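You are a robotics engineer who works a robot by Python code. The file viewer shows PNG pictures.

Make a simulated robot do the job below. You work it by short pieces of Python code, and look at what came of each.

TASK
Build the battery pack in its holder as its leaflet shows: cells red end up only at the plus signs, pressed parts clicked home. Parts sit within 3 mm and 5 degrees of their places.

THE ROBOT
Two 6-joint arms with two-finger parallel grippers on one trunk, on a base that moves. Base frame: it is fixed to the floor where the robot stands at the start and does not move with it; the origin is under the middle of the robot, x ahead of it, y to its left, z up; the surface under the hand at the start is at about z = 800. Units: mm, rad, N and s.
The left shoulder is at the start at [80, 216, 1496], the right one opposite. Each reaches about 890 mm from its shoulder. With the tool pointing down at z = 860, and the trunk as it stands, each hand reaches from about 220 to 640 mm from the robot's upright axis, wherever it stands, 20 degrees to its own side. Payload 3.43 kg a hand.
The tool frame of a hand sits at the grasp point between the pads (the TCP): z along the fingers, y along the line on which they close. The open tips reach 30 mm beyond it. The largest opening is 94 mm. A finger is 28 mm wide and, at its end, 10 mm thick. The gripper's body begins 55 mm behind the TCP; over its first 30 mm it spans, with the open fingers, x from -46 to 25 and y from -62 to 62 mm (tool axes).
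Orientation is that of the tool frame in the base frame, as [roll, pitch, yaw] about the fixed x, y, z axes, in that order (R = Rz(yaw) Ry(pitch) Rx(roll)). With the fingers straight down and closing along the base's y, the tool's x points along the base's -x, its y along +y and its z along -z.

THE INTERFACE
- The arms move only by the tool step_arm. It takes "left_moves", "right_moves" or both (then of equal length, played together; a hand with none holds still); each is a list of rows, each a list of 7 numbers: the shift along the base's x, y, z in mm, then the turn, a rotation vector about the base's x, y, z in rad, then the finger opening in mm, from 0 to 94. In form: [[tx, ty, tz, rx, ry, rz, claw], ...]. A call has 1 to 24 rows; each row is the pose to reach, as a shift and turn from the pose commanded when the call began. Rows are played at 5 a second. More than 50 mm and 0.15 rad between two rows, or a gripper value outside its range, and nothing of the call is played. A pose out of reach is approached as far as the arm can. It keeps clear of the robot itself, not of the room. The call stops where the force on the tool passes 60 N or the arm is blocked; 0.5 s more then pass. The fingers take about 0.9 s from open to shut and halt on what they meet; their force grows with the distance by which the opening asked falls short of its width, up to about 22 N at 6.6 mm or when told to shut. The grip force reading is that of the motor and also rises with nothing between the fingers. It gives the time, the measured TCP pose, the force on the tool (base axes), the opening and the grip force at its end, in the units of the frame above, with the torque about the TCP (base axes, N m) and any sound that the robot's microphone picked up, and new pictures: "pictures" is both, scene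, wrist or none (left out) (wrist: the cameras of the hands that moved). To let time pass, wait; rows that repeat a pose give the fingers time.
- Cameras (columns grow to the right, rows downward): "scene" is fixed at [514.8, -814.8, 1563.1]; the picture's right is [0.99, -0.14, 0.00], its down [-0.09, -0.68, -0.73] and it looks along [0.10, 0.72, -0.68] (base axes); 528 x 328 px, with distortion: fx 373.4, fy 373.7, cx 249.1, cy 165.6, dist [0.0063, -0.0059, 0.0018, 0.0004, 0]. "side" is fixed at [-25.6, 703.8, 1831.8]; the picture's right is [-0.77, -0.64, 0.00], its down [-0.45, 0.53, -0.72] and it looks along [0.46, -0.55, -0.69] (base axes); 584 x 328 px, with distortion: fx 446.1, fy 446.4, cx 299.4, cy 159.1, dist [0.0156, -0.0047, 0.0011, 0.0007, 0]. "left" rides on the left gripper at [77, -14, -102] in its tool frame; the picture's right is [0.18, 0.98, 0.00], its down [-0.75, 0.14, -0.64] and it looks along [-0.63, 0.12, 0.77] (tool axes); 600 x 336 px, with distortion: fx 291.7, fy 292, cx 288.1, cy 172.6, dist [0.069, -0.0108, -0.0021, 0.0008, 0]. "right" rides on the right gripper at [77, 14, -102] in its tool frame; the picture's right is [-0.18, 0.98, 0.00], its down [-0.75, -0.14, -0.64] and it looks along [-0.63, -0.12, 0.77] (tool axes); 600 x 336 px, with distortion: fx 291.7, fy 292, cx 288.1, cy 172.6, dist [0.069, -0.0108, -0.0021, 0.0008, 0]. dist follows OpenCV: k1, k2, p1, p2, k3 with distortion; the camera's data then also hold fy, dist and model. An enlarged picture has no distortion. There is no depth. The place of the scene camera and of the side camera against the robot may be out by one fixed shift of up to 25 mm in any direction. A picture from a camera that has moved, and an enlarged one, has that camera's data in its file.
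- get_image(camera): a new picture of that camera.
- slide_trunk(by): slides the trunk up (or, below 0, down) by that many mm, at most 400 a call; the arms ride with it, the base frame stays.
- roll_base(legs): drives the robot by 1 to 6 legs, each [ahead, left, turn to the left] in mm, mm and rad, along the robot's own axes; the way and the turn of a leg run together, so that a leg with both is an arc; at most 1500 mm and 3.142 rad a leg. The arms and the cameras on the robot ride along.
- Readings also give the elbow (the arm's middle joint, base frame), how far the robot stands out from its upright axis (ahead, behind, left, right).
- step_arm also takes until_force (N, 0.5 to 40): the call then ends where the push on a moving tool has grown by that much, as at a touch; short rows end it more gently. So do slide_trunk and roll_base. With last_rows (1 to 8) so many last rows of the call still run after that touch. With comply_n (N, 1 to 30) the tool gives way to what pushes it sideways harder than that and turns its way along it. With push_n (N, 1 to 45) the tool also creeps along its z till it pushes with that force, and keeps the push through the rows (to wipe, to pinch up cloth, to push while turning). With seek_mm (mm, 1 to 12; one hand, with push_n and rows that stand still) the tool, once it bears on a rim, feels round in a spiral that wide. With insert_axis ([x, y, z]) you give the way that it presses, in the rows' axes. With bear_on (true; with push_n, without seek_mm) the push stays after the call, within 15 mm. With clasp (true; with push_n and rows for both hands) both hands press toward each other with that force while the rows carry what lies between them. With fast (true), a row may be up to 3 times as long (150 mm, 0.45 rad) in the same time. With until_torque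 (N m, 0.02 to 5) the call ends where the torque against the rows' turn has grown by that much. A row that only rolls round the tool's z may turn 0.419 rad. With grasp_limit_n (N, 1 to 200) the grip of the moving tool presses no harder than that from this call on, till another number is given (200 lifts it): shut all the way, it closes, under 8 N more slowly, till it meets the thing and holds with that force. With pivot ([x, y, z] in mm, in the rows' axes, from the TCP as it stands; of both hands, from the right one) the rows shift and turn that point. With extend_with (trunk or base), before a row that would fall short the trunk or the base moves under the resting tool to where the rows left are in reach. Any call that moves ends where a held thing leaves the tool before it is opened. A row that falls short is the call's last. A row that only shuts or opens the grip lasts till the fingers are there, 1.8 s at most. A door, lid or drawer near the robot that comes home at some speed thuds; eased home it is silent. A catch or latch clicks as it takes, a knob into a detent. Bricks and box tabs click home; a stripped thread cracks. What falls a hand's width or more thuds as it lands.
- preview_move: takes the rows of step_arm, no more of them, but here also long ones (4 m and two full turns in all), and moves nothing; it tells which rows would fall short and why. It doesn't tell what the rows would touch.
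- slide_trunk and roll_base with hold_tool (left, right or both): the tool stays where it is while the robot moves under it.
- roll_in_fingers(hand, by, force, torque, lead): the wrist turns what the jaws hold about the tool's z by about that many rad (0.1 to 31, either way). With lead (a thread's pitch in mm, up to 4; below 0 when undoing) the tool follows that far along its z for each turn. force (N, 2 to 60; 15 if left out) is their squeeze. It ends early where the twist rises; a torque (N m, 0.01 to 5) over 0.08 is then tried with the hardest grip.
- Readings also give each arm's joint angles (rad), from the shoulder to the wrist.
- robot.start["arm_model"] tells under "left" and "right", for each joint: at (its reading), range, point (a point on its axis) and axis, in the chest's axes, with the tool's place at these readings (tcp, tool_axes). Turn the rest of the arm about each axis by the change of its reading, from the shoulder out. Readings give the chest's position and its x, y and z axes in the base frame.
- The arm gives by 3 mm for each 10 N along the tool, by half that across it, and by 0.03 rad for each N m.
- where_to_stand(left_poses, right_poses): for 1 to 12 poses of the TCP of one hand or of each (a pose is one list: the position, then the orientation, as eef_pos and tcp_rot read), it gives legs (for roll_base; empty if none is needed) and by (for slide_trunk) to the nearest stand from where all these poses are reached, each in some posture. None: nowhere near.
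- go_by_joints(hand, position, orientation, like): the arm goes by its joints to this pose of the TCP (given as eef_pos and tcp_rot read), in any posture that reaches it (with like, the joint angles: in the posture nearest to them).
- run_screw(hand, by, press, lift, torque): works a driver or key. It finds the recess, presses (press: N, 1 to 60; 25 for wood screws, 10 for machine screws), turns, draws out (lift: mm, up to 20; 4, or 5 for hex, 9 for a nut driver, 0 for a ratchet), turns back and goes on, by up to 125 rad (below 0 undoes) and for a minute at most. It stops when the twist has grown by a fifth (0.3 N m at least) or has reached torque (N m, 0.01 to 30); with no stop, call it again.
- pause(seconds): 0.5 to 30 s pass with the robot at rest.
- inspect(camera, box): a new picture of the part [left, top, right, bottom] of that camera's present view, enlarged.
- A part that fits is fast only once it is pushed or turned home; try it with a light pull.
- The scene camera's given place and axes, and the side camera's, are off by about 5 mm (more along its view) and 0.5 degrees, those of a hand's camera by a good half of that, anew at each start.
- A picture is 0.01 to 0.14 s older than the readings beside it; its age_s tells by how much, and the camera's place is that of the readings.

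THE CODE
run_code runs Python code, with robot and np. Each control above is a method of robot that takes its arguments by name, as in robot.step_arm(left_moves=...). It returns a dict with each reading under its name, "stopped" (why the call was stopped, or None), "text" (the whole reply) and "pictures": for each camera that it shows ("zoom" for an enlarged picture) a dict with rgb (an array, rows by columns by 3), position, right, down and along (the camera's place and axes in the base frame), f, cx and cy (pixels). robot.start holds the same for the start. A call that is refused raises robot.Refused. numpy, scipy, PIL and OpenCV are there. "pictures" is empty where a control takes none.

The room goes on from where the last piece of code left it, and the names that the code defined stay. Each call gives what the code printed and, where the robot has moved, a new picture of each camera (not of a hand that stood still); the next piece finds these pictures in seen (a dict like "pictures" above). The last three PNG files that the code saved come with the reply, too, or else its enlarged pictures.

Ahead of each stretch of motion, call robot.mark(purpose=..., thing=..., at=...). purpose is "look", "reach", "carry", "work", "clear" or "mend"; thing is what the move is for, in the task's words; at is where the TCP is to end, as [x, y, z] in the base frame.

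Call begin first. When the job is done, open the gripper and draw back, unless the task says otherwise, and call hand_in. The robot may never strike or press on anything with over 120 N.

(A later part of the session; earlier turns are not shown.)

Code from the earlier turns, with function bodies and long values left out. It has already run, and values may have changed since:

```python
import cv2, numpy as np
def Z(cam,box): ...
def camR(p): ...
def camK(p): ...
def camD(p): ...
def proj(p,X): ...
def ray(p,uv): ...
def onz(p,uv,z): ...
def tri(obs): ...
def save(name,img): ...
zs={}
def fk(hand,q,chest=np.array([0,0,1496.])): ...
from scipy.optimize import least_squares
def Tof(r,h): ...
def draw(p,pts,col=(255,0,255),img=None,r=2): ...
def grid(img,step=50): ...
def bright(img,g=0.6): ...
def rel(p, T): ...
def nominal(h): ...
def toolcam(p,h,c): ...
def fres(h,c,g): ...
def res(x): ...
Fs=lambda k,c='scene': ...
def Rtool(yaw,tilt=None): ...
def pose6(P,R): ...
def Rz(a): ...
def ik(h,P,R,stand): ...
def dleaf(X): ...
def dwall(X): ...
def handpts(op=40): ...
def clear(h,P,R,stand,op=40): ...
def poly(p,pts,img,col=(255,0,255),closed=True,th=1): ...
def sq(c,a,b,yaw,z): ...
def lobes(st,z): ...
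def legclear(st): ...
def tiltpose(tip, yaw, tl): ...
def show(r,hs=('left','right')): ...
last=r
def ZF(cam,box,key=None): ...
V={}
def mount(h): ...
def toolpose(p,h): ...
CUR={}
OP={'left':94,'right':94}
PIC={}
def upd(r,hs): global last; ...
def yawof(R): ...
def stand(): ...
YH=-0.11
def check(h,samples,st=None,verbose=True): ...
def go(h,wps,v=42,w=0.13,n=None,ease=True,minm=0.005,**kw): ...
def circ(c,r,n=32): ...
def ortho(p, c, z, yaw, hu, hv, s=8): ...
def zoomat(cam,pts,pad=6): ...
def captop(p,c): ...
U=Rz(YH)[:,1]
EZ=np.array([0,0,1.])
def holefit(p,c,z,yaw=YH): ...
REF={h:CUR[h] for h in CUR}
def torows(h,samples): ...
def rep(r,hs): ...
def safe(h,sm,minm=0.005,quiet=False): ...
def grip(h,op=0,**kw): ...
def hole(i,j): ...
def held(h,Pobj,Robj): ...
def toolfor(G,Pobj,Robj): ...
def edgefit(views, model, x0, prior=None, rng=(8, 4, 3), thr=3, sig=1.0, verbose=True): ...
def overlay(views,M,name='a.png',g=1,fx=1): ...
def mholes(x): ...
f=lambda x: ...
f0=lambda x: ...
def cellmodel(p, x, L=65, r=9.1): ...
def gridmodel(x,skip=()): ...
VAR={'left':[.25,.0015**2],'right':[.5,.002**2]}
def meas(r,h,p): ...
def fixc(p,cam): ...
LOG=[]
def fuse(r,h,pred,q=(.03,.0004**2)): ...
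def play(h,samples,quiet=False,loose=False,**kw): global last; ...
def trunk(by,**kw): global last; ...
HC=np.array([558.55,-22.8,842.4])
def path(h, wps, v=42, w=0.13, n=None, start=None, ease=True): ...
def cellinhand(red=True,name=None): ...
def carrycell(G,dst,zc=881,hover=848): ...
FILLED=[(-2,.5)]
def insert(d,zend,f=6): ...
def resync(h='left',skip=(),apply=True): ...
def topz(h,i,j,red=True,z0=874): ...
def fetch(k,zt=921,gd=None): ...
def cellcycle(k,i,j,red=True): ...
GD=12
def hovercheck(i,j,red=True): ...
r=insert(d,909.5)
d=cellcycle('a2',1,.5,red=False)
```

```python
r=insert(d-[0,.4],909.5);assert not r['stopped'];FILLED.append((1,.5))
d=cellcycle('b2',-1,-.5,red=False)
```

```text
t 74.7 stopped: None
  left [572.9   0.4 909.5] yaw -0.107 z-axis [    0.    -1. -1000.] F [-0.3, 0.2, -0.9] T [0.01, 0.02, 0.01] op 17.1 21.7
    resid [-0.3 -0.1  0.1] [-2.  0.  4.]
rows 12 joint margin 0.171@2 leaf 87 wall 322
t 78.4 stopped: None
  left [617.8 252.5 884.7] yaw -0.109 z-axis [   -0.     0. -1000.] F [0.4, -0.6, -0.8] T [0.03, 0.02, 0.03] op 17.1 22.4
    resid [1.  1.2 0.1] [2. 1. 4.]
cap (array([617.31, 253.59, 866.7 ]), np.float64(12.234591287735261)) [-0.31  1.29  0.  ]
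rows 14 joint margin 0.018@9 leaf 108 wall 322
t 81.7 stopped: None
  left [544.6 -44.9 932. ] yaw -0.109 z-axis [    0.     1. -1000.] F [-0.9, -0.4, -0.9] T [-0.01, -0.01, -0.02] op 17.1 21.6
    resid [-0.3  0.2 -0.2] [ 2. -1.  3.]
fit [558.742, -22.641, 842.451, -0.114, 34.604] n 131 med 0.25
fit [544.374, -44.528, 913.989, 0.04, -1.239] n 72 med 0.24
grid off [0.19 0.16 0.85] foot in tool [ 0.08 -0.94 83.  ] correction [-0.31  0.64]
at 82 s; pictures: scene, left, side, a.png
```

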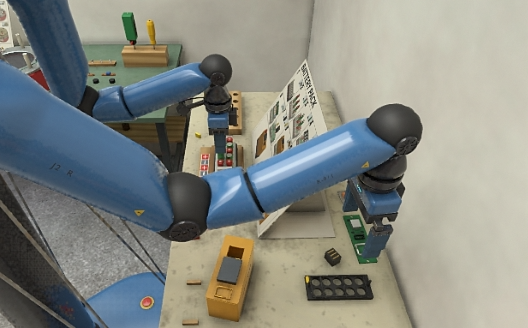

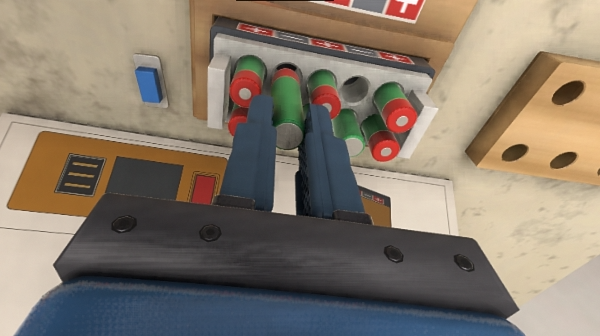

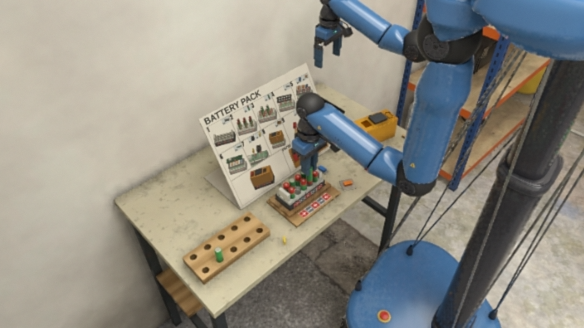

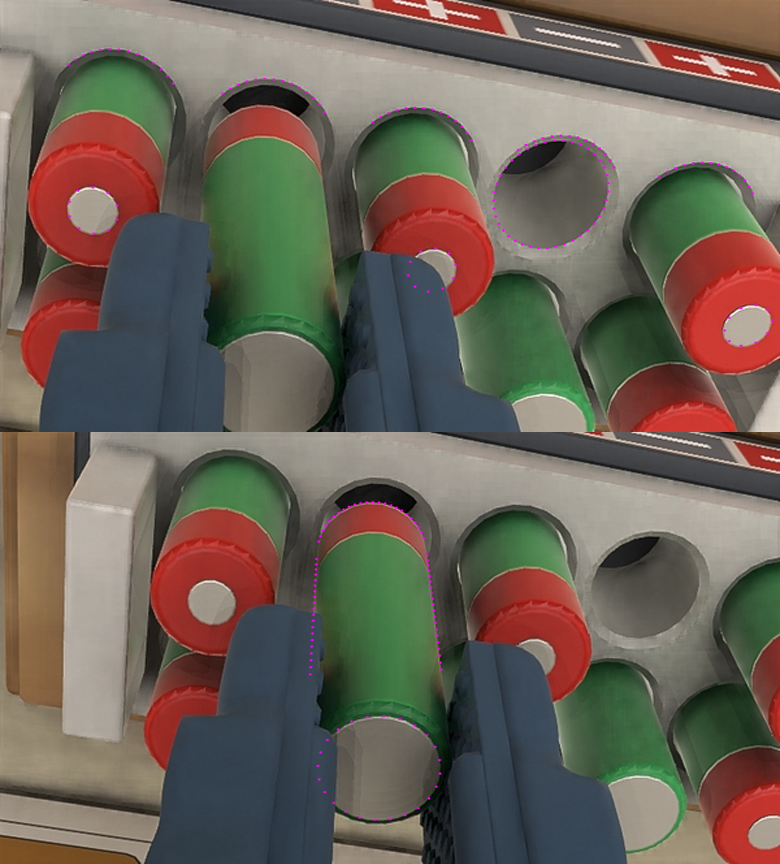

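```python
r=insert(d-[0,.3],909.5);assert not r['stopped'];FILLED.append((-1,-.5))
d=cellcycle('a3',1,-.5,red=False)
```

```text
t 83.2 stopped: None
  left [544.3 -44.7 909.5] yaw -0.108 z-axis [   -0.     1. -1000.] F [-0.3, 0.0, -0.4] T [-0.03, 0.01, -0.03] op 17.1 22.3
    resid [ 0.1 -0.8  0.1] [0. 1. 2.]
rows 14 joint margin 0.165@2 leaf 111 wall 364
t 87.6 stopped: None
  left [567.  304.2 884.7] yaw -0.111 z-axis [    0.    -1. -1000.] F [0.6, -0.1, -0.7] T [0.01, 0.0, -0.02] op 16.6 22.0
    resid [0.1 0.4 0.2] [-3. -1. -7.]
cap (array([566.27, 305.11, 866.7 ]), np.float64(13.149218657451012)) [-0.68  0.94  0.  ]
rows 14 joint margin 0.019@9 leaf 122 wall 363
t 90.8 stopped: None
  left [550.2   2.6 932. ] yaw -0.112 z-axis [    0.    -0. -1000.] F [0.3, -0.2, 0.6] T [0.02, -0.01, 0.0] op 16.6 21.7
    resid [ 0.6 -1.1 -0.4] [ 2.  0. -3.]
fit [558.379, -23.718, 841.95, -0.107, 34.483] n 110 med 0.26
fit [549.805, 2.743, 913.968, 0.184, -0.316] n 75 med 0.23
grid off [-0.17 -0.92  0.35] foot in tool [ 0.23 -0.18 83.  ] correction [-0.98 -1.  ]
at 91 s; pictures: scene, left, side, a.png
```

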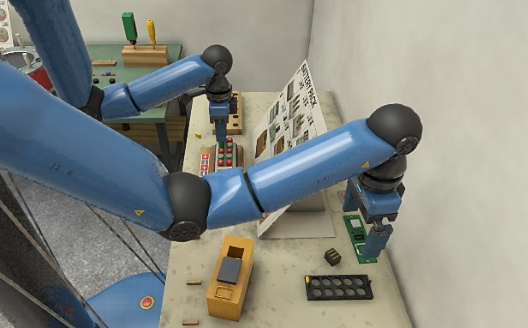

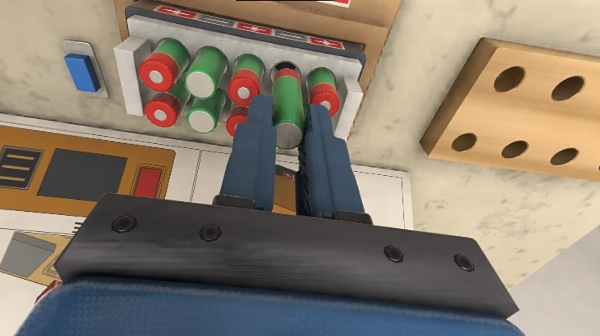

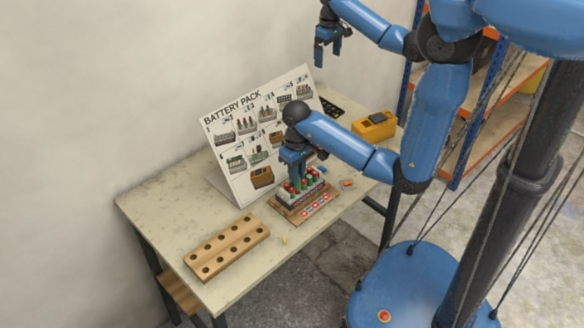

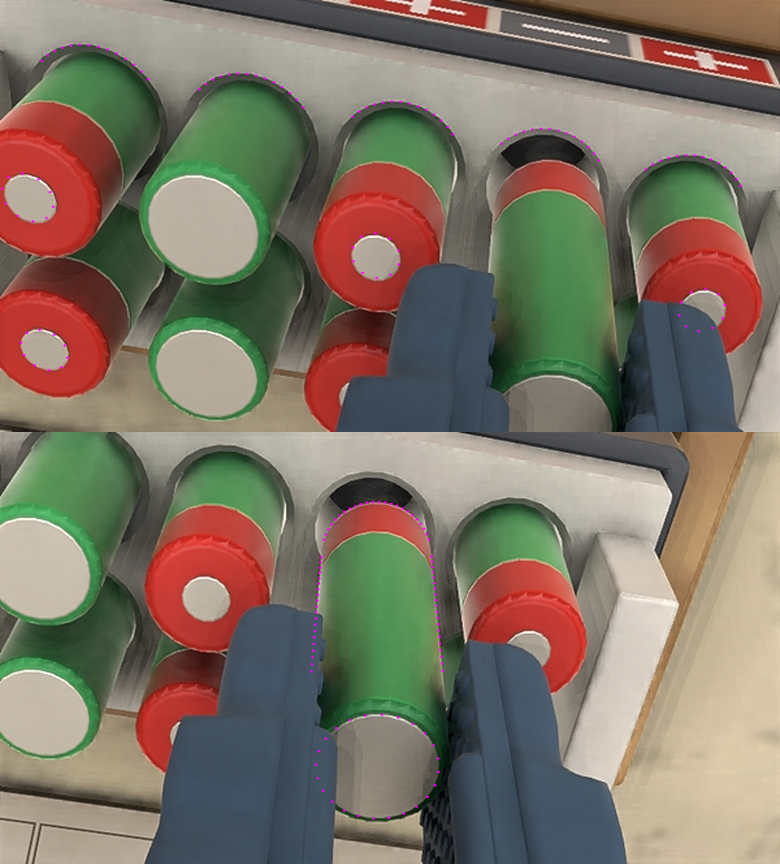

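```python
r=insert(d*[.8,.9],909);assert not r['stopped'];FILLED.append((1,-.5))
print(fuse(last,'right',REF['right']),REF['right'][0])
V['Rf2']=ZF('right',[250,0,400,95]);V['Sf']=ZF('scene',[296,255,384,310])
V['Rf0']=dict(zs['r_frame']);_c=CUR['right'];CUR['right']=(np.array([617.5,-162.6,1089.6]),Rtool(0));V['Rf0']=fixc(zs['r_frame'],'right');CUR['right']=_c
ims=[ortho(V[k],(772,-446),808,-0.1,45,90,4)[0] for k in('Rf2','Sf','Rf0')]
save('a.png',np.hstack([bright(i) for i in ims]))
```

```text
t 92.4 stopped: None
  left [549.5   1.7 909. ] yaw -0.112 z-axis [    0.     0. -1000.] F [0.4, 0.5, 0.2] T [-0.03, 0.0, 0.01] op 16.6 21.6
    resid [ 0.4  0.2 -0.2] [ 2. -1. -3.]
(array([-0.65,  0.09, -0.81]), array([ 0., -0., -0.])) [ 774.3  -432.56 1033.82]
at 92 s; pictures: scene, left, side, a.png
```

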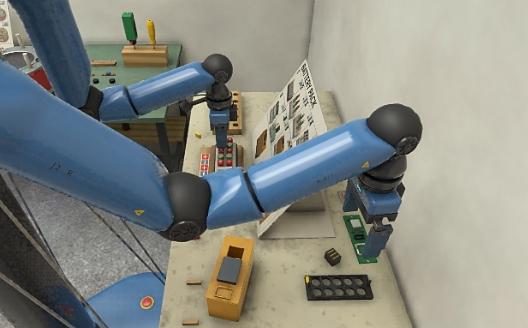

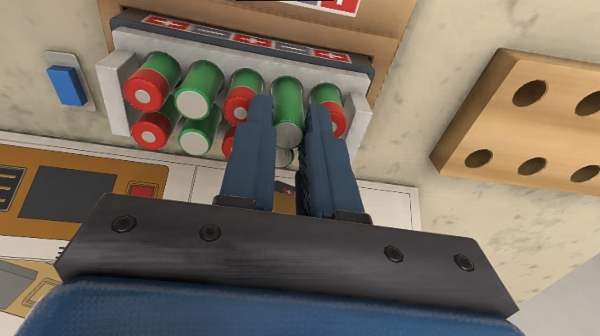

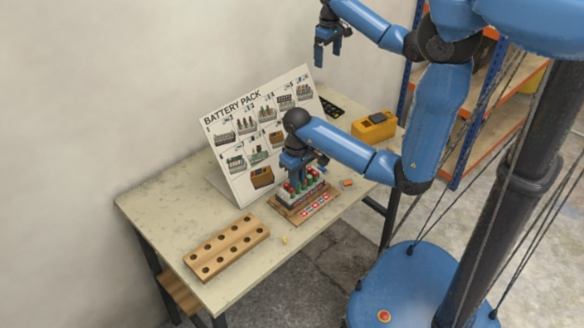

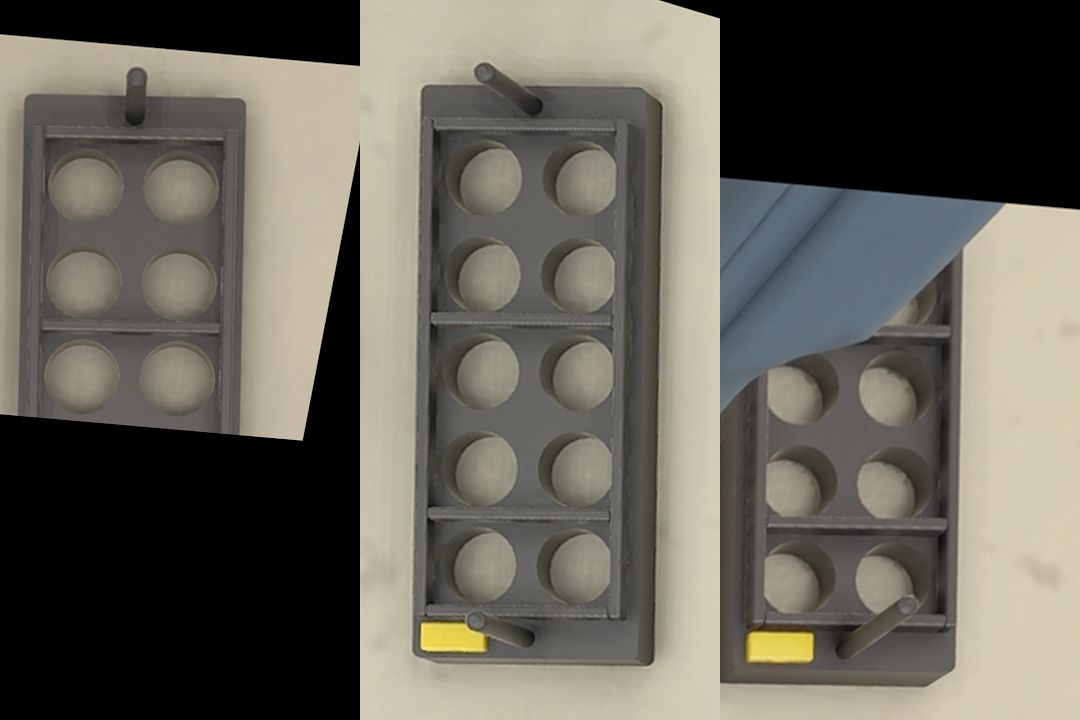

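```python
P,R=REF['left'];PARK=np.array([335,245,950.])
robot.mark(purpose='clear',thing='cell, red end down',at=PARK.tolist())
OP['left']=28
sm=[(P,R,28)]+path('left',[(P+EZ*14,R,28,20),((510,60,940),None,28),(PARK,Rtool(0.45),28)])
r=play('left',safe('left',sm))
FR=np.array([768.7,-433.3,800.]);FY=-0.122
robot.mark(purpose='reach',thing='frame',at=[768.7,-433.3,831.5])
sm=safe('right',path('right',[(FR+EZ*85,Rtool(FY),76)],v=40));r=play('right',sm)
V['Rf3']=ZF('right',[190,0,400,200]);V['Sc']=ZF('side',[262,160,342,215]);V['Sc2']=ZF('scene',[200,135,260,190])
save('a.png',np.vstack([V['Sc']['rgb'],np.pad(V['Sc2']['rgb'],((0,0),(0,56),(0,0)))]))
```

```text
rows 11 joint margin 0.073@9 leaf 111 wall 363
t 95.5 stopped: None
  left [334.9 245.2 950.1] yaw 0.449 z-axis [   -0.    -0. -1000.] F [0.3, -0.9, 0.0] T [0.0, -0.02, -0.01] op 27.7 0.1
    resid [-0.7  0.9  0.5] [-1.  1. -3.]
rows 5 joint margin 0.131@0 leaf 70 wall 90
t 97.4 stopped: None
  right [ 768.7 -432.8  884.9] yaw -0.121 z-axis [    0.    -1. -1000.] F [0.0, -0.1, 0.3] T [-0.01, 0.0, -0.01] op 76.0 0.1
    resid [-0.1  1.3 -0.4] [-4. -1.  4.]
at 97 s; pictures: scene, right, left, side, a.png
```

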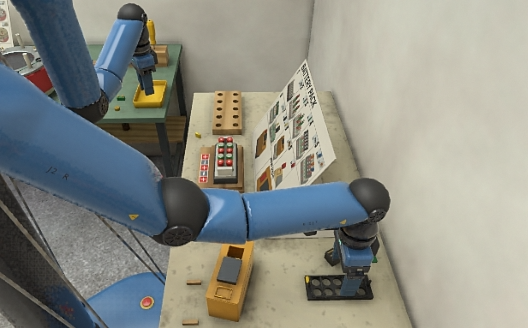

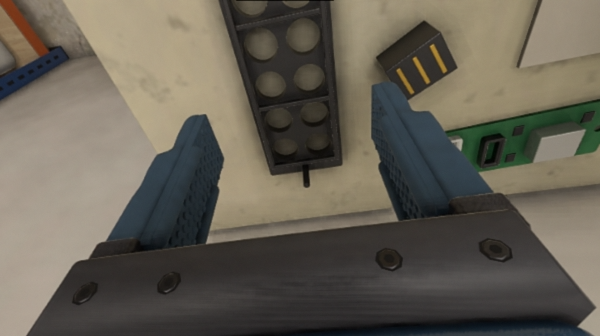

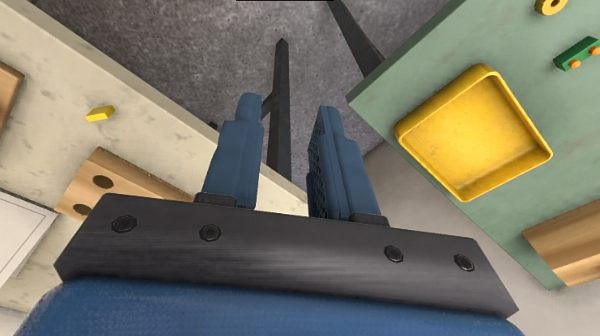

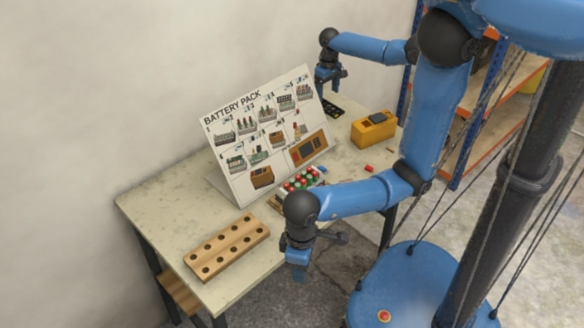

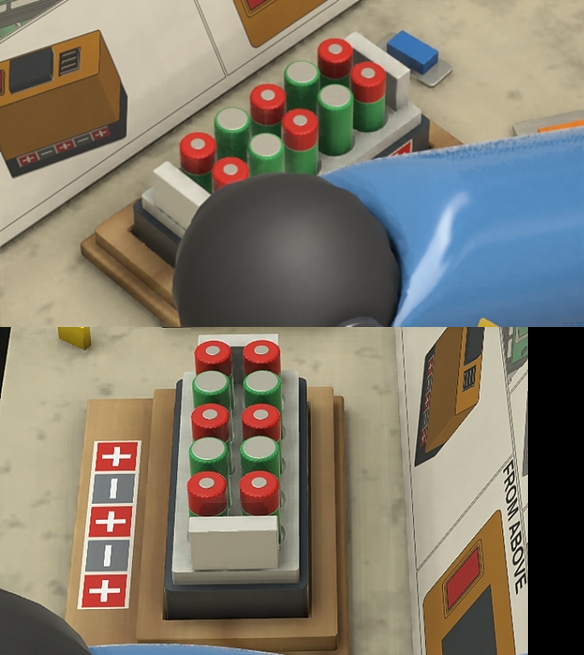

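```python
sc=fixc(seen['scene'],'scene')
print('bench corner',tri([(PIC['left'],(347,96)),(sc,(165,121))]))
zb=tri([(PIC['left'],(347,96)),(sc,(165,121))])[0][2];print(onz(PIC['left'],[(347,96),(462,0),(555,290)],zb))
def rect(c,yaw,a,b,n=12,m=2,sides=(0,1,2,3)):
    # edges of a rectangle (half sizes a along x', b along y'), counter-clockwise
    t=np.linspace(-1,1,n)[:,None];E=[np.array([a,0,0])+t*[0,b-m,0],np.array([0,b,0])-t*[a-m,0,0],np.array([-a,0,0])-t*[0,b-m,0],np.array([0,-b,0])+t*[a-m,0,0]]
    return [E[i]@Rz(yaw).T+c for i in sides]
def framemodel(x,cols=range(-1,3)):
    c=np.array(x[:3]);R=Rz(x[3]);out=[]
    for i in cols:
        for j in(-.5,.5):
            t=np.linspace(np.pi-1.4,np.pi+1.4,16)+x[3];out.append((c+R@[24*i,24*j,0]+x[4]*np.c_[np.cos(t),np.sin(t),0*t],1))
            t=np.linspace(-1.1,1.1,12)+x[3];out.append((c+R@[24*i,24*j,-x[7]]+x[4]*np.c_[np.cos(t),np.sin(t),0*t],1))
    out+=[(e,0) for e in rect(c,x[3],x[5],x[6],20,3,(0,))]
    return out
xf=edgefit([V['Rf3']],framemodel,[768.7,-433.3,808,FY,9.5,71.5,27.5,8],prior=[3,3,3,.05,1,2,2,2],rng=(8,4,3))
M=framemodel(xf)+[(e,0) for e in rect(xf[:3],xf[3],xf[5],27.5,30)]
overlay([V['Rf3'],V['Rf2']],M,'a.png',g=.7,fx=1.5)
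V['Rc']=ZF('right',[365,12,470,105]);V['Rb3']=ZF('right',[440,85,600,180])
save('b.png',np.hstack([bright(V['Rc']['rgb'],.7),V['Rb3']['rgb']]))
```

```text
bench corner (array([355.05, 348.93, 724.4 ]), [0.5062075424348718, 0.5062075424349289])
[[354.58 348.64 724.4 ]
 [221.08 369.57 724.4 ]
 [422.61 992.16 724.4 ]]
fit [768.944, -433.404, 805.043, -0.122, 9.496, 70.612, 27.5, 6.881] n 193 med 0.24
at 97 s; pictures: a.png, b.png
```

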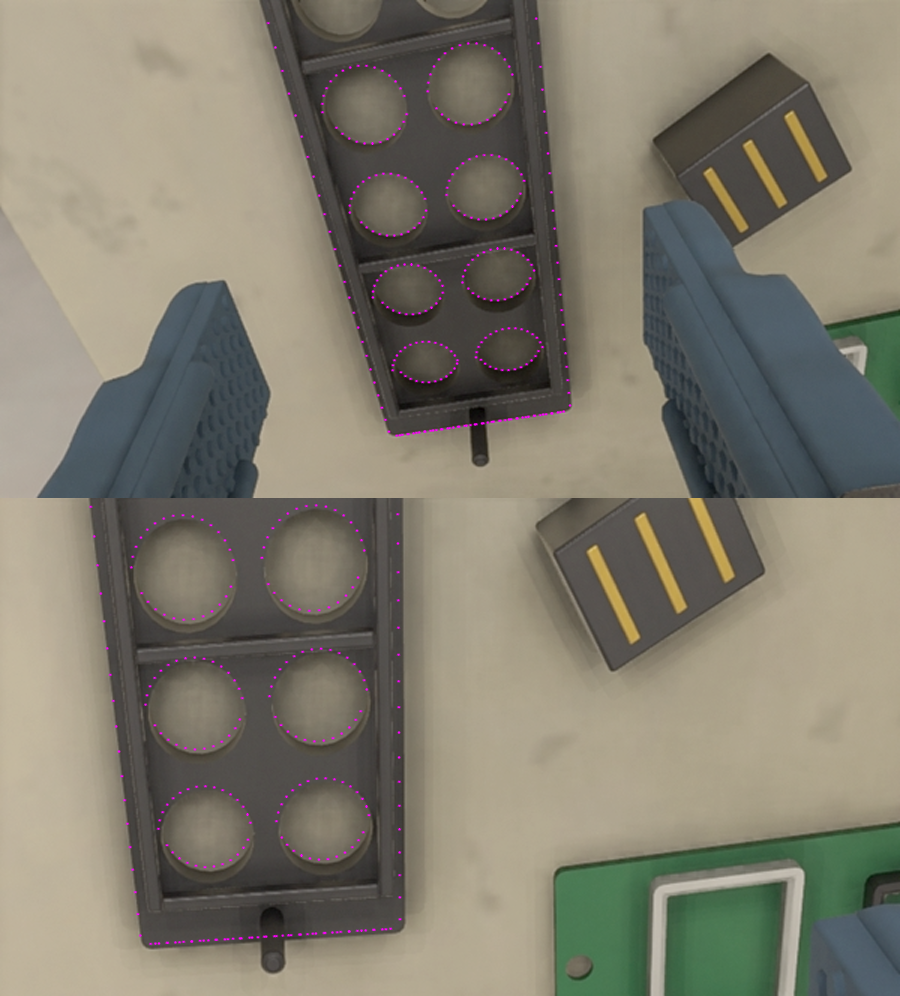

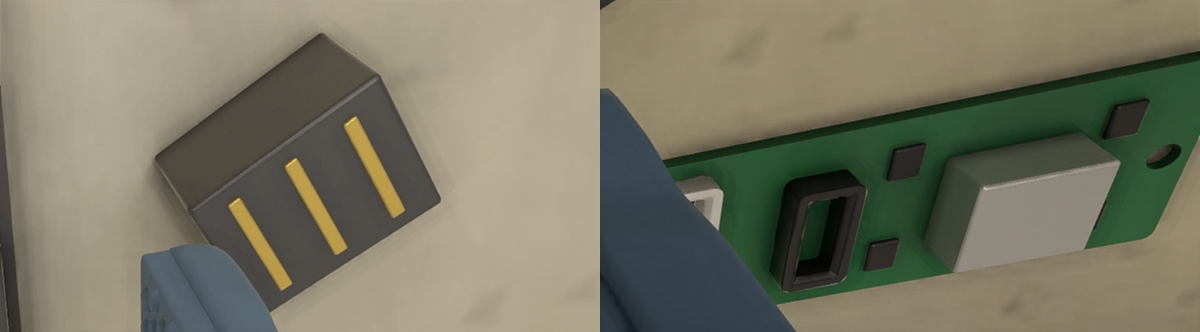

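```python
p=V['Rc']
def boxc(x):  # centre x,y, base z, yaw, half a (x'), half b (y'), height
    c=np.array(x[:3]);R=Rz(x[3]);return {(i,j,k):c+R@[i*x[4],j*x[5],k*x[6]] for i in(-1,1) for j in(-1,1) for k in(0,1)}
obs={(-1,-1,0):(154,160),(-1,1,0):(322,33),(-1,-1,1):(190,208),(-1,1,1):(380,75),(1,1,1):(442,200)}
def res(x):
    B=boxc([x[0],x[1],799,*x[2:]]);return np.concatenate([proj(p,B[k])[0]-v for k,v in obs.items()])
o=least_squares(res,[776,-370,.3,10,12,22]);print(o.x,o.fun);CN=o.x.copy()
B=boxc([o.x[0],o.x[1],799,*o.x[2:]]);print([(Rz(-FY)@(v-[768.9,-433.4,0])).round(1) for k,v in B.items() if k[2]==1])
img=bright(fixc(zs['board'],'scene')['rgb'],.7);q=fixc(zs['board'],'scene')
for k in(0,1):poly(q,[B[-1,-1,k],B[-1,1,k],B[1,1,k],B[1,-1,k]],img)
save('a.png',cv2.resize(img,None,fx=2,fy=2))
```

```text
[ 777.22 -362.51    0.4    11.56   14.65   22.35] [ 1.13 -1.75  0.9   0.03 -0.77  1.95 -0.7  -0.54 -0.36  0.18]
[array([ -3.1,  52.9, 821.3]), array([-17.7,  78.3, 821.3]), array([ 17. ,  64.4, 821.3]), array([  2.3,  89.8, 821.3])]
at 97 s; pictures: a.png
```

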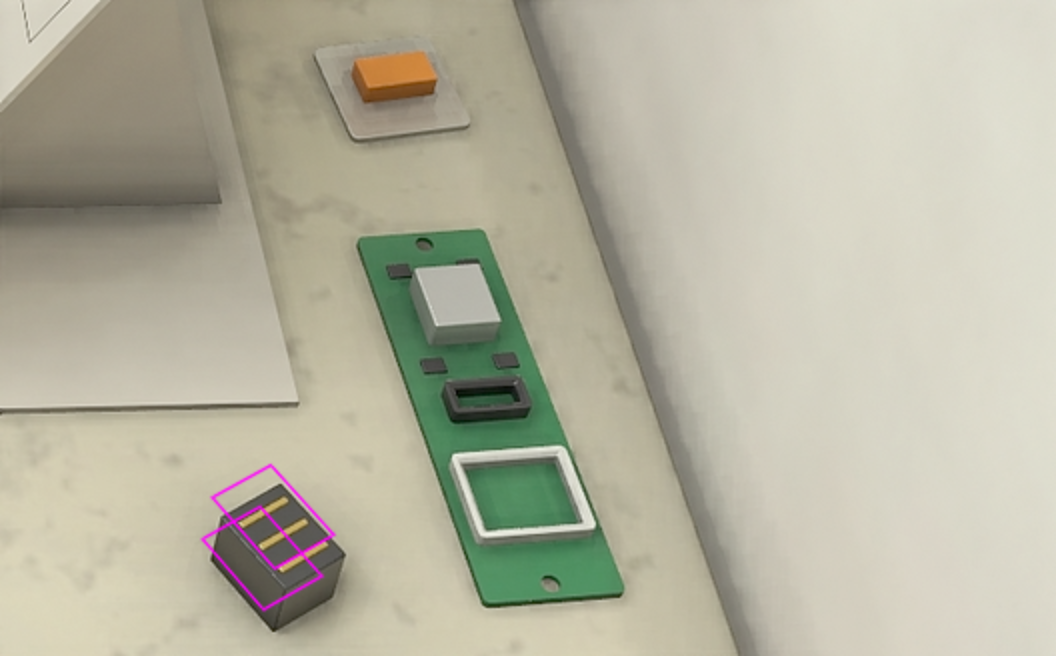

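```python
FR=np.array([768.94,-433.4,800.])
sm=safe('right',path('right',[(FR+EZ*48,Rtool(FY),68,24),(FR+EZ*30,None,68,10)]));r=play('right',sm)
print(last['chest position'],last['right_joint angles'])
```

```text
rows 5 joint margin 0.566@4 leaf 84 wall 99
t 99.0 stopped: None
  right [ 768.8 -433.4  830. ] yaw -0.121 z-axis [   -1.     0. -1000.] F [0.8, 0.0, -0.2] T [-0.03, -0.01, 0.04] op 68.3 0.1
    resid [-0.4 -0.2 -0. ] [1. 3. 5.]
[156.2, -272.1, 1440.8] [-0.096, 0.639, 0.0, 0.607, 0.002, -1.248, 0.215]
at 99 s; pictures: scene, right, side
```

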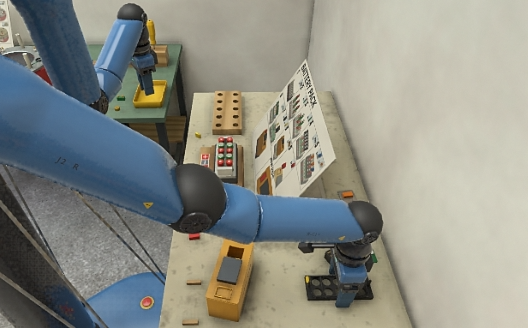

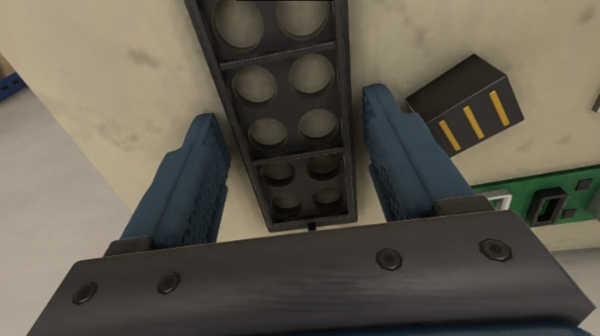

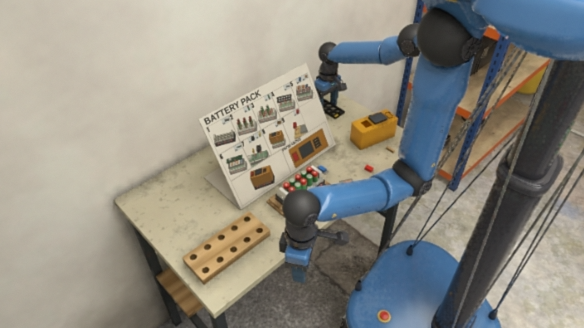

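```python
r=grip('right')
def fitframe(c,yaw,name='a.png',cols=range(-1,3)):
    p=ZF('right',[185,0,385,240]);f=lambda x:framemodel(x,cols)
    x=edgefit([p],f,[*c,yaw,9.5,70.8,27.5,6.9],prior=[3,3,3,.05,.3,1,2,1],rng=(6,4,3))
    overlay([p],f(x)+[(e,0) for e in rect(x[:3],x[3],x[5],27.5,30)],name,g=.6,fx=2);return x
xf=fitframe((768.9,-433.4,805),FY)
Gf=held('right',xf[:3],Rz(xf[3]));print(Gf)
```

```text
t 100.2 stopped: None
  right [ 768.8 -433.2  830. ] yaw -0.122 z-axis [   -1.     1. -1000.] F [0.0, -0.2, 0.6] T [-0.01, -0.04, -0.03] op 55.7 22.0
    resid [-0.2  0.8  0.2] [ 3.  2. -5.]
fit [769.382, -433.62, 805.323, -0.124, 9.515, 70.751, 27.497, 6.636] n 169 med 0.16
(array([-0.68, -0.32, 24.71]), array([[-1., -0.,  0.],
       [-0.,  1.,  0.],
       [-0.,  0., -1.]]))
at 100 s; pictures: scene, right, side, a.png
```

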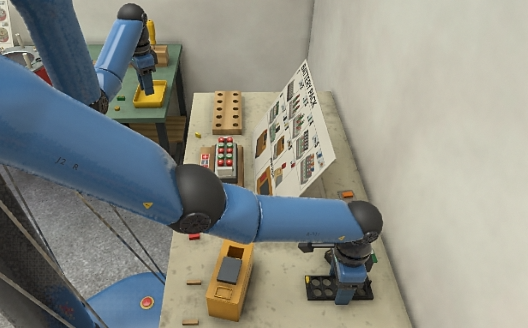

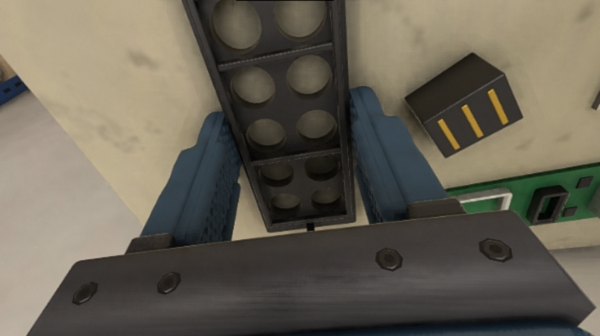

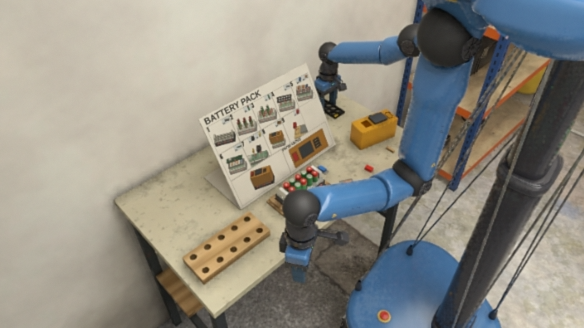

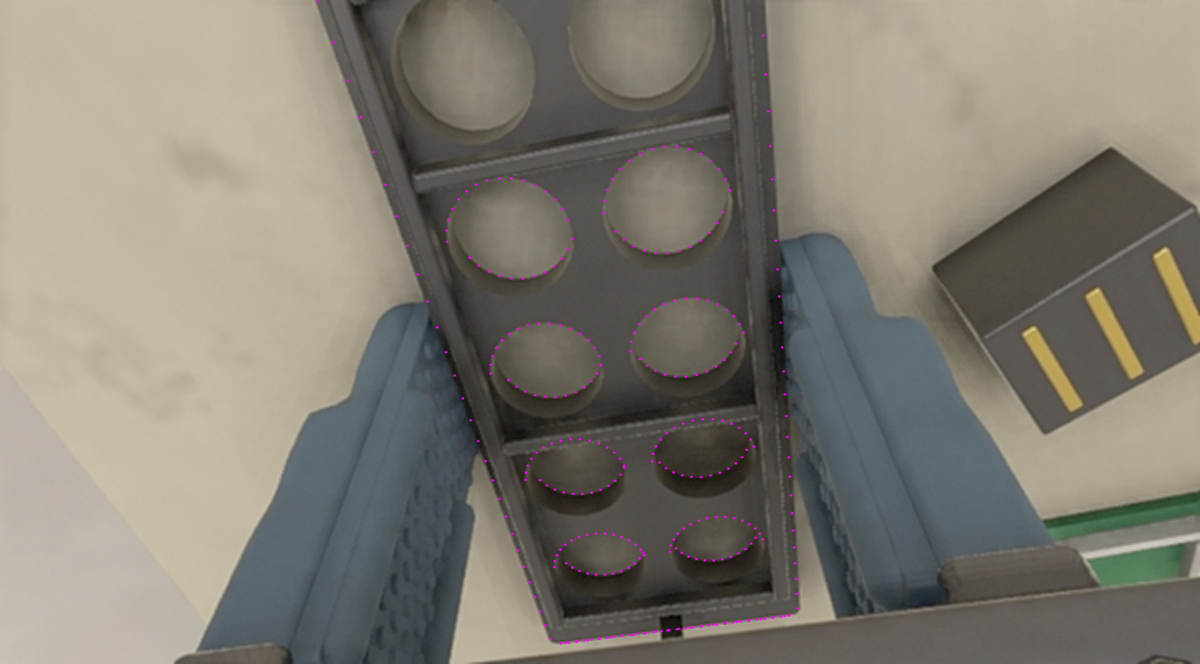

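```python
HELD={'left':None,'right':None}
OBST={'cover':((536,-411,842),-0.12,(38,84,44))}
def dbox(X,b):
    c,yaw,hs=b;Y=np.abs((X-c)@Rz(yaw))-hs;return np.linalg.norm(np.maximum(Y,0),axis=1)+np.minimum(Y.max(1),0)
def boxpts(c,hs,n=(5,3,2)):
    g=np.meshgrid(*[np.linspace(-a,a,k) for a,k in zip(hs,n)]);return np.c_[g[0].ravel(),g[1].ravel(),g[2].ravel()]+c
def check(h,samples,st=None,verbose=True):
    st=stand() if st is None else st;ms=[];lf=[];wl=[];ob={k:[] for k in OBST}
    for p,R,o in samples:
        c=clear(h,p,R,st,max(o,last[h+'_opening'] if o<1 else 0))
        if c is None: ms.append(-9);continue
        ms.append(c['m']);lf.append(c['leaf']);wl.append(c['wall'])
        X=handpts(max(o,20))[:,:3]
        if HELD[h] is not None: X=np.vstack([X,HELD[h]])
        X=X@R.T+p;lf[-1]=min(lf[-1],dleaf(X).min());wl[-1]=min(wl[-1],dwall(X).min())
        for k in OBST: ob[k].append(min(dbox(X,OBST[k]).min(),dbox(c['el'][None],OBST[k])[0]-55))
    if verbose: print('rows',len(samples),'joint margin %.3f@%d leaf %.0f@%d wall %.0f'%(min(ms),int(np.argmin(ms)),min(lf or [0]),int(np.argmin(lf or [0])),min(wl or [0])),{k:round(min(v or [0])) for k,v in ob.items()})
    return min(ms),min(lf or [0]),min(wl or [0])
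HELD['right']=boxpts([0,0,22],(72,29,11))
YF=YH+np.pi/2
Pt,Rt=toolfor(Gf,np.r_[HC[:2],892],Rz(YF));print(Pt)
P,R=REF['right']
wp=[(P+EZ*25,R,0,16),((755,-432,905),None,0,34),((640,-405,945),Rtool(0.35),0),((565,-285,948),Rtool(0.85),0),((552,-100,940),Rt,0),(Pt+EZ*10-U*4,Rt,0,30),(Pt,Rt,0,12)]
sm=safe('right',path('right',wp));print(np.array([s[0] for s in sm]))
robot.mark(purpose='carry',thing='frame',at=(Pt-EZ*16).tolist())
r=play('right',sm)
V['Rh1']=ZF('right',[150,0,430,250]);save('a.png',cv2.resize(bright(V['Rh1']['rgb'],.7),None,fx=2,fy=2))
```

```text
[558.18 -23.41 916.72]
rows 20 joint margin 0.099@9 leaf 27@9 wall 74 {'cover': 26}
[[ 768.78 -433.25  837.45]
 [ 768.76 -433.24  856.13]
 [ 761.43 -432.61  890.77]
 [ 746.21 -430.9   913.15]
 [ 716.12 -425.96  927.81]
 [ 679.01 -417.99  938.67]
 [ 645.91 -407.65  944.5 ]
 [ 621.37 -391.35  946.01]
 [ 597.66 -362.69  947.04]
 [ 577.96 -327.21  947.71]
 [ 566.   -290.88  947.99]
 [ 561.23 -255.12  947.69]
 [ 557.4  -215.58  946.57]
 [ 554.5  -174.77  944.81]
 [ 552.65 -135.37  942.57]
 [ 552.   -100.06  940.01]
 [ 553.81  -64.77  936.24]
 [ 556.86  -35.02  930.47]
 [ 558.05  -24.57  922.17]
 [ 558.18  -23.41  916.72]]
t 104.6 stopped: None
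  right [557.8 -23.6 916.7] yaw 1.463 z-axis [   -1.    -1. -1000.] F [0.4, -0.6, -0.5] T [0.0, 0.01, 0.02] op 55.7 21.4
    resid [-1.9 -0.9 -0.3] [ 4. -0. -2.]
at 105 s; pictures: scene, right, side, a.png
```

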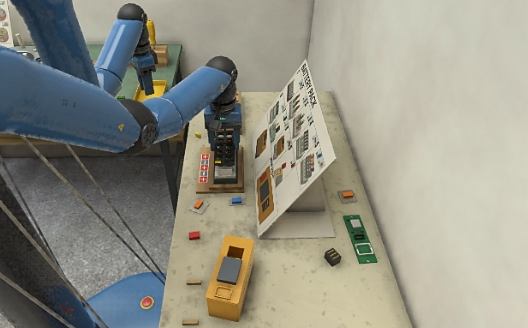

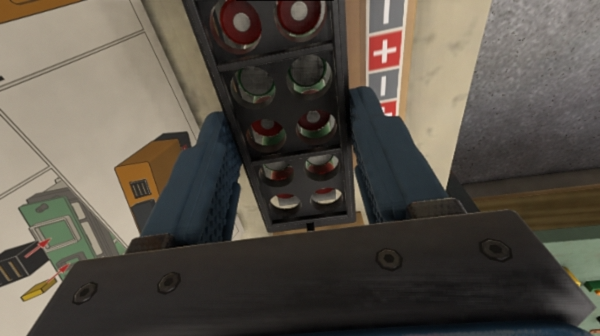

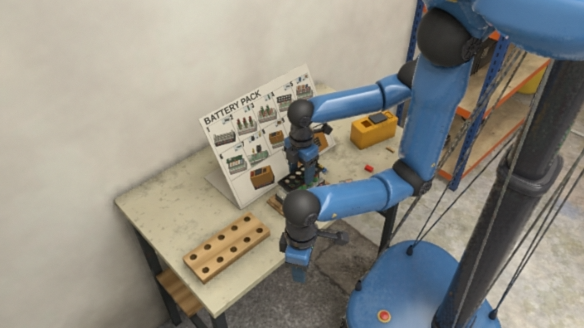

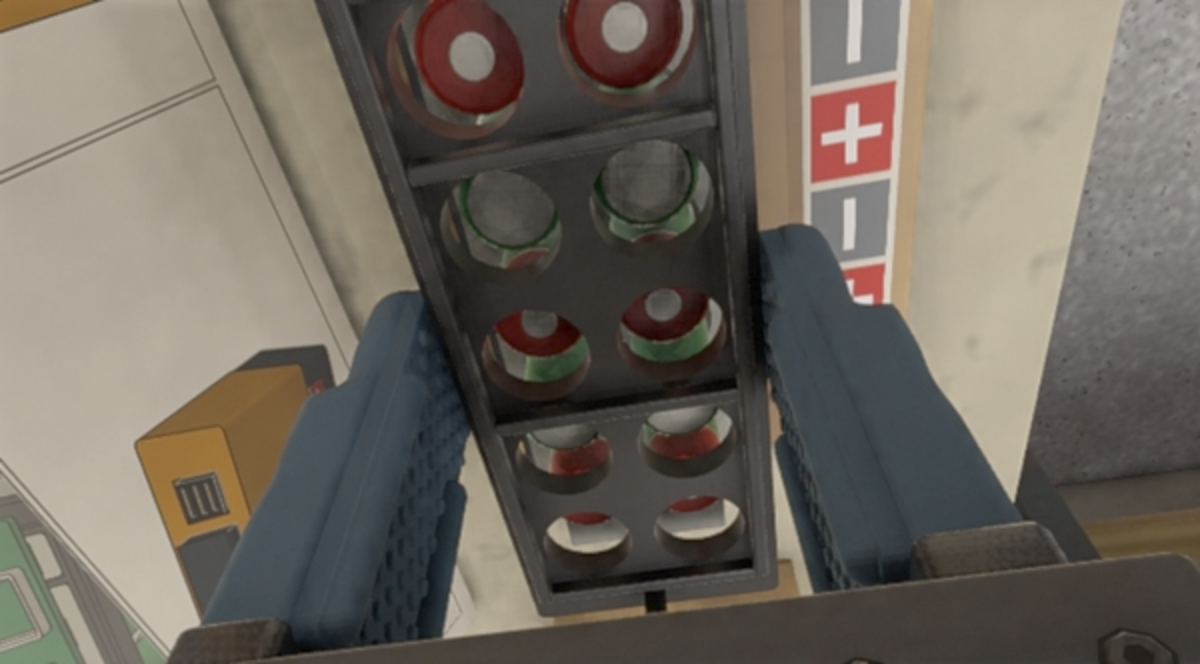

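```python
p=ZF('right',[195,0,365,165])
def capmodel(x):
    c=np.array(x[:3]);R=Rz(x[3]);out=[]
    for j in(-.5,.5):
        out.append((circ(c+R@[24*j,-48,0],3.4,20),0))
        t=np.linspace(-.4,3.5,14)+x[3];out.append((c+R@[24*j,0,0]+3.4*np.c_[np.cos(t),np.sin(t),0*t],0))
        t=np.linspace(.5,2.6,14)+x[3];out.append((c+R@[24*j,-24,0]+7.55*np.c_[np.cos(t),np.sin(t),0*t],0))
    return out
xc=edgefit([p],capmodel,[*HC[:2],876.5,YH],prior=[3,3,1,.02],rng=(6,4,3))
def fm2(x):
    c=np.array(x[:3]);R=Rz(x[3]);out=[]
    for i in range(-2,3):
        for j in(-.5,.5):
            if i>-2: 
                t=np.linspace(np.pi-1.2,np.pi+1.2,14)+x[3];out.append((c+R@[24*i,24*j,0]+9.515*np.c_[np.cos(t),np.sin(t),0*t],0))
            t=np.linspace(-1.2,1.2,14)+x[3];out.append((c+R@[24*i,24*j,0]+9.515*np.c_[np.cos(t),np.sin(t),0*t],0))
    return out
P,R=CUR['right'];c0=P+R@Gf[0];y0=float(np.arctan2(*(R@Gf[1])[1::-1,0]));print(c0,y0)
xf2=edgefit([p],fm2,[*c0,y0],prior=[1,1,.3,.01],rng=(3,3),thr=1.5)
overlay([p],capmodel(xc)+fm2(xf2),'a.png',g=.6,fx=2)
print('cells - frame',xc[:3]-xf2[:3],xc[3]+np.pi/2-xf2[3])
save('b.png',np.vstack([ZF('scene',[195,130,265,195])['rgb']]))
```

```text
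fit [558.923, -20.827, 876.371, -0.12] n 96 med 0.41
[558.12 -22.98 891.94] 1.4604625686305834
fit [558.018, -22.967, 891.995, 1.461] n 124 med 0.25
cells - frame [  0.91   2.14 -15.62] -0.010154417552954209
at 105 s; pictures: a.png, b.png
```

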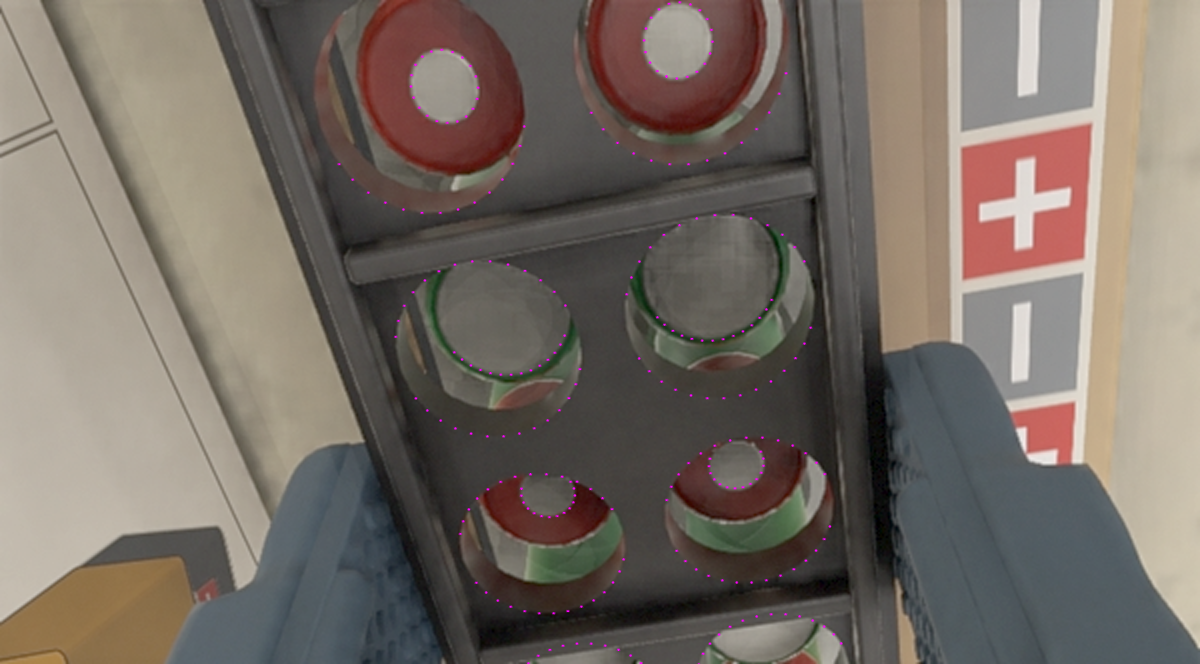

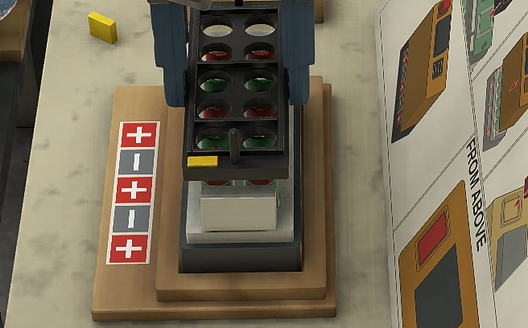

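```python
p2=ZF('right',[350,0,430,115])
def linem(x,z=808,L=(-40,15)):
    t=np.linspace(*L,30)[:,None];c=np.r_[HC[:2],z]
    return [(c+Rz(x[0])@[x[1],0,0]+t*Rz(x[0])[:,1],0),(c+Rz(x[0])@[x[2],0,0]+t*Rz(x[0])[:,1],0)]
a=onz(PIC['right'],[(371,10),(405,10)],808);print((a-HC)@Rz(YH))
v=((a-HC)@Rz(YH))[:,0]
xl=edgefit([p2],linem,[YH,v[0],v[1]],rng=(6,4,3));overlay([p2],linem(xl),'a.png',fx=2)
```

```text
[[-54.99 -23.68 -34.9 ]
 [-74.99 -19.52 -34.9 ]]
fit [-0.115, -53.861, -74.098] n 44 med 0.23
at 105 s; pictures: a.png
```

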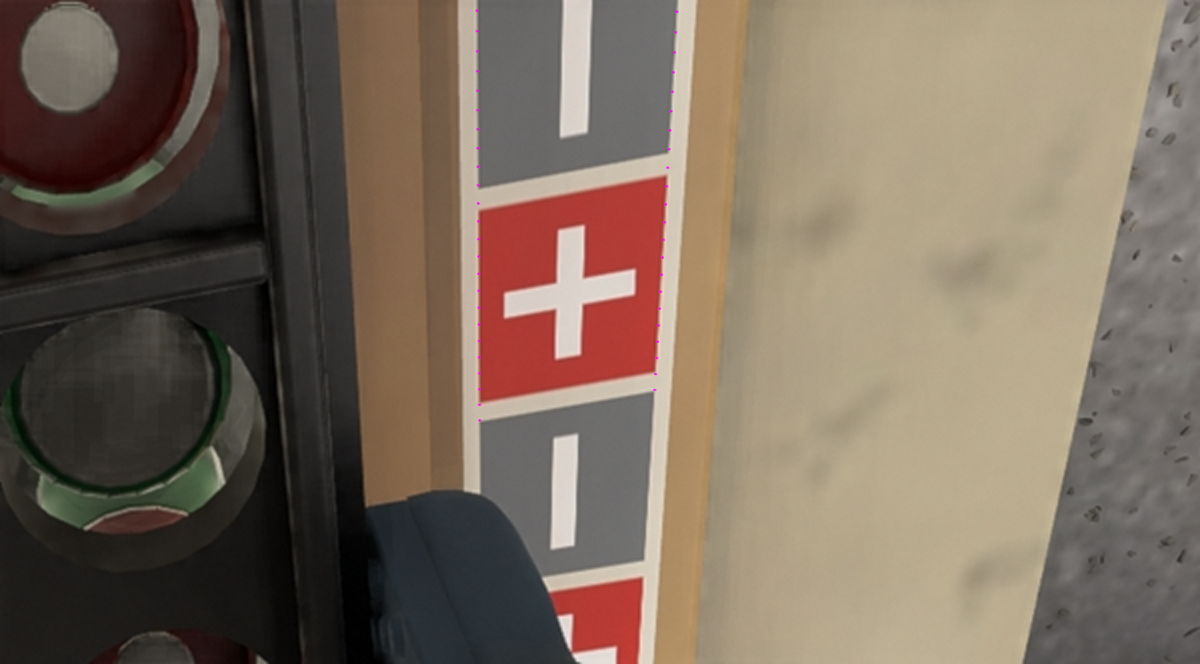

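```python
P,R=REF['right'];R2=Rz(-0.005)@R;Pxy=P[:2]+[0.8,2.05]
robot.mark(purpose='carry',thing='frame',at=[*Pxy.tolist(),900.5])
sm=[(np.r_[Pxy,z],R2,0) for z in(914,911,908.5,906,904,902,900,898,896)]
def down(h,sm,f,**kw):
    # guarded move along z: after a stop only the height is unknown
    v0=list(VAR[h]);r=play(h,sm,until_force=f,**kw)
    if r['stopped']:
        _,pred,Pm,Rm=LOG[-1];REF[h]=CUR[h]=(np.r_[pred[0][:2],Pm[2]],pred[1]);VAR[h]=[max(v0[0],.25),v0[1]];PIC[h]=fixc(PIC[h]|PIC[h]['raw'],h)
    return r
r=down('right',sm,8)
save('a.png',np.vstack([ZF('scene',[195,130,265,195])['rgb']]))
```

```text
t 107.1 stopped: stopped in row 9 (right hand): the force on the tool changed by as much as was asked; the commanded pose now lies on the row's line, as far along as the tool got
  right [558.  -22.1 900.9] yaw 1.461 z-axis [   -1.    -1. -1000.] F [-1.0, 0.4, 0.3] T [-0.05, 0.03, -0.02] op 55.7 22.1
    stopped in row 9 (right hand): the force on the tool changed by as much as was asked; the commanded pose now lies on the row's line, as far along as the tool got
    resid [-0.6 -0.5  4.9] [-0.  0.  4.]
at 107 s; pictures: scene, right, side, a.png
```

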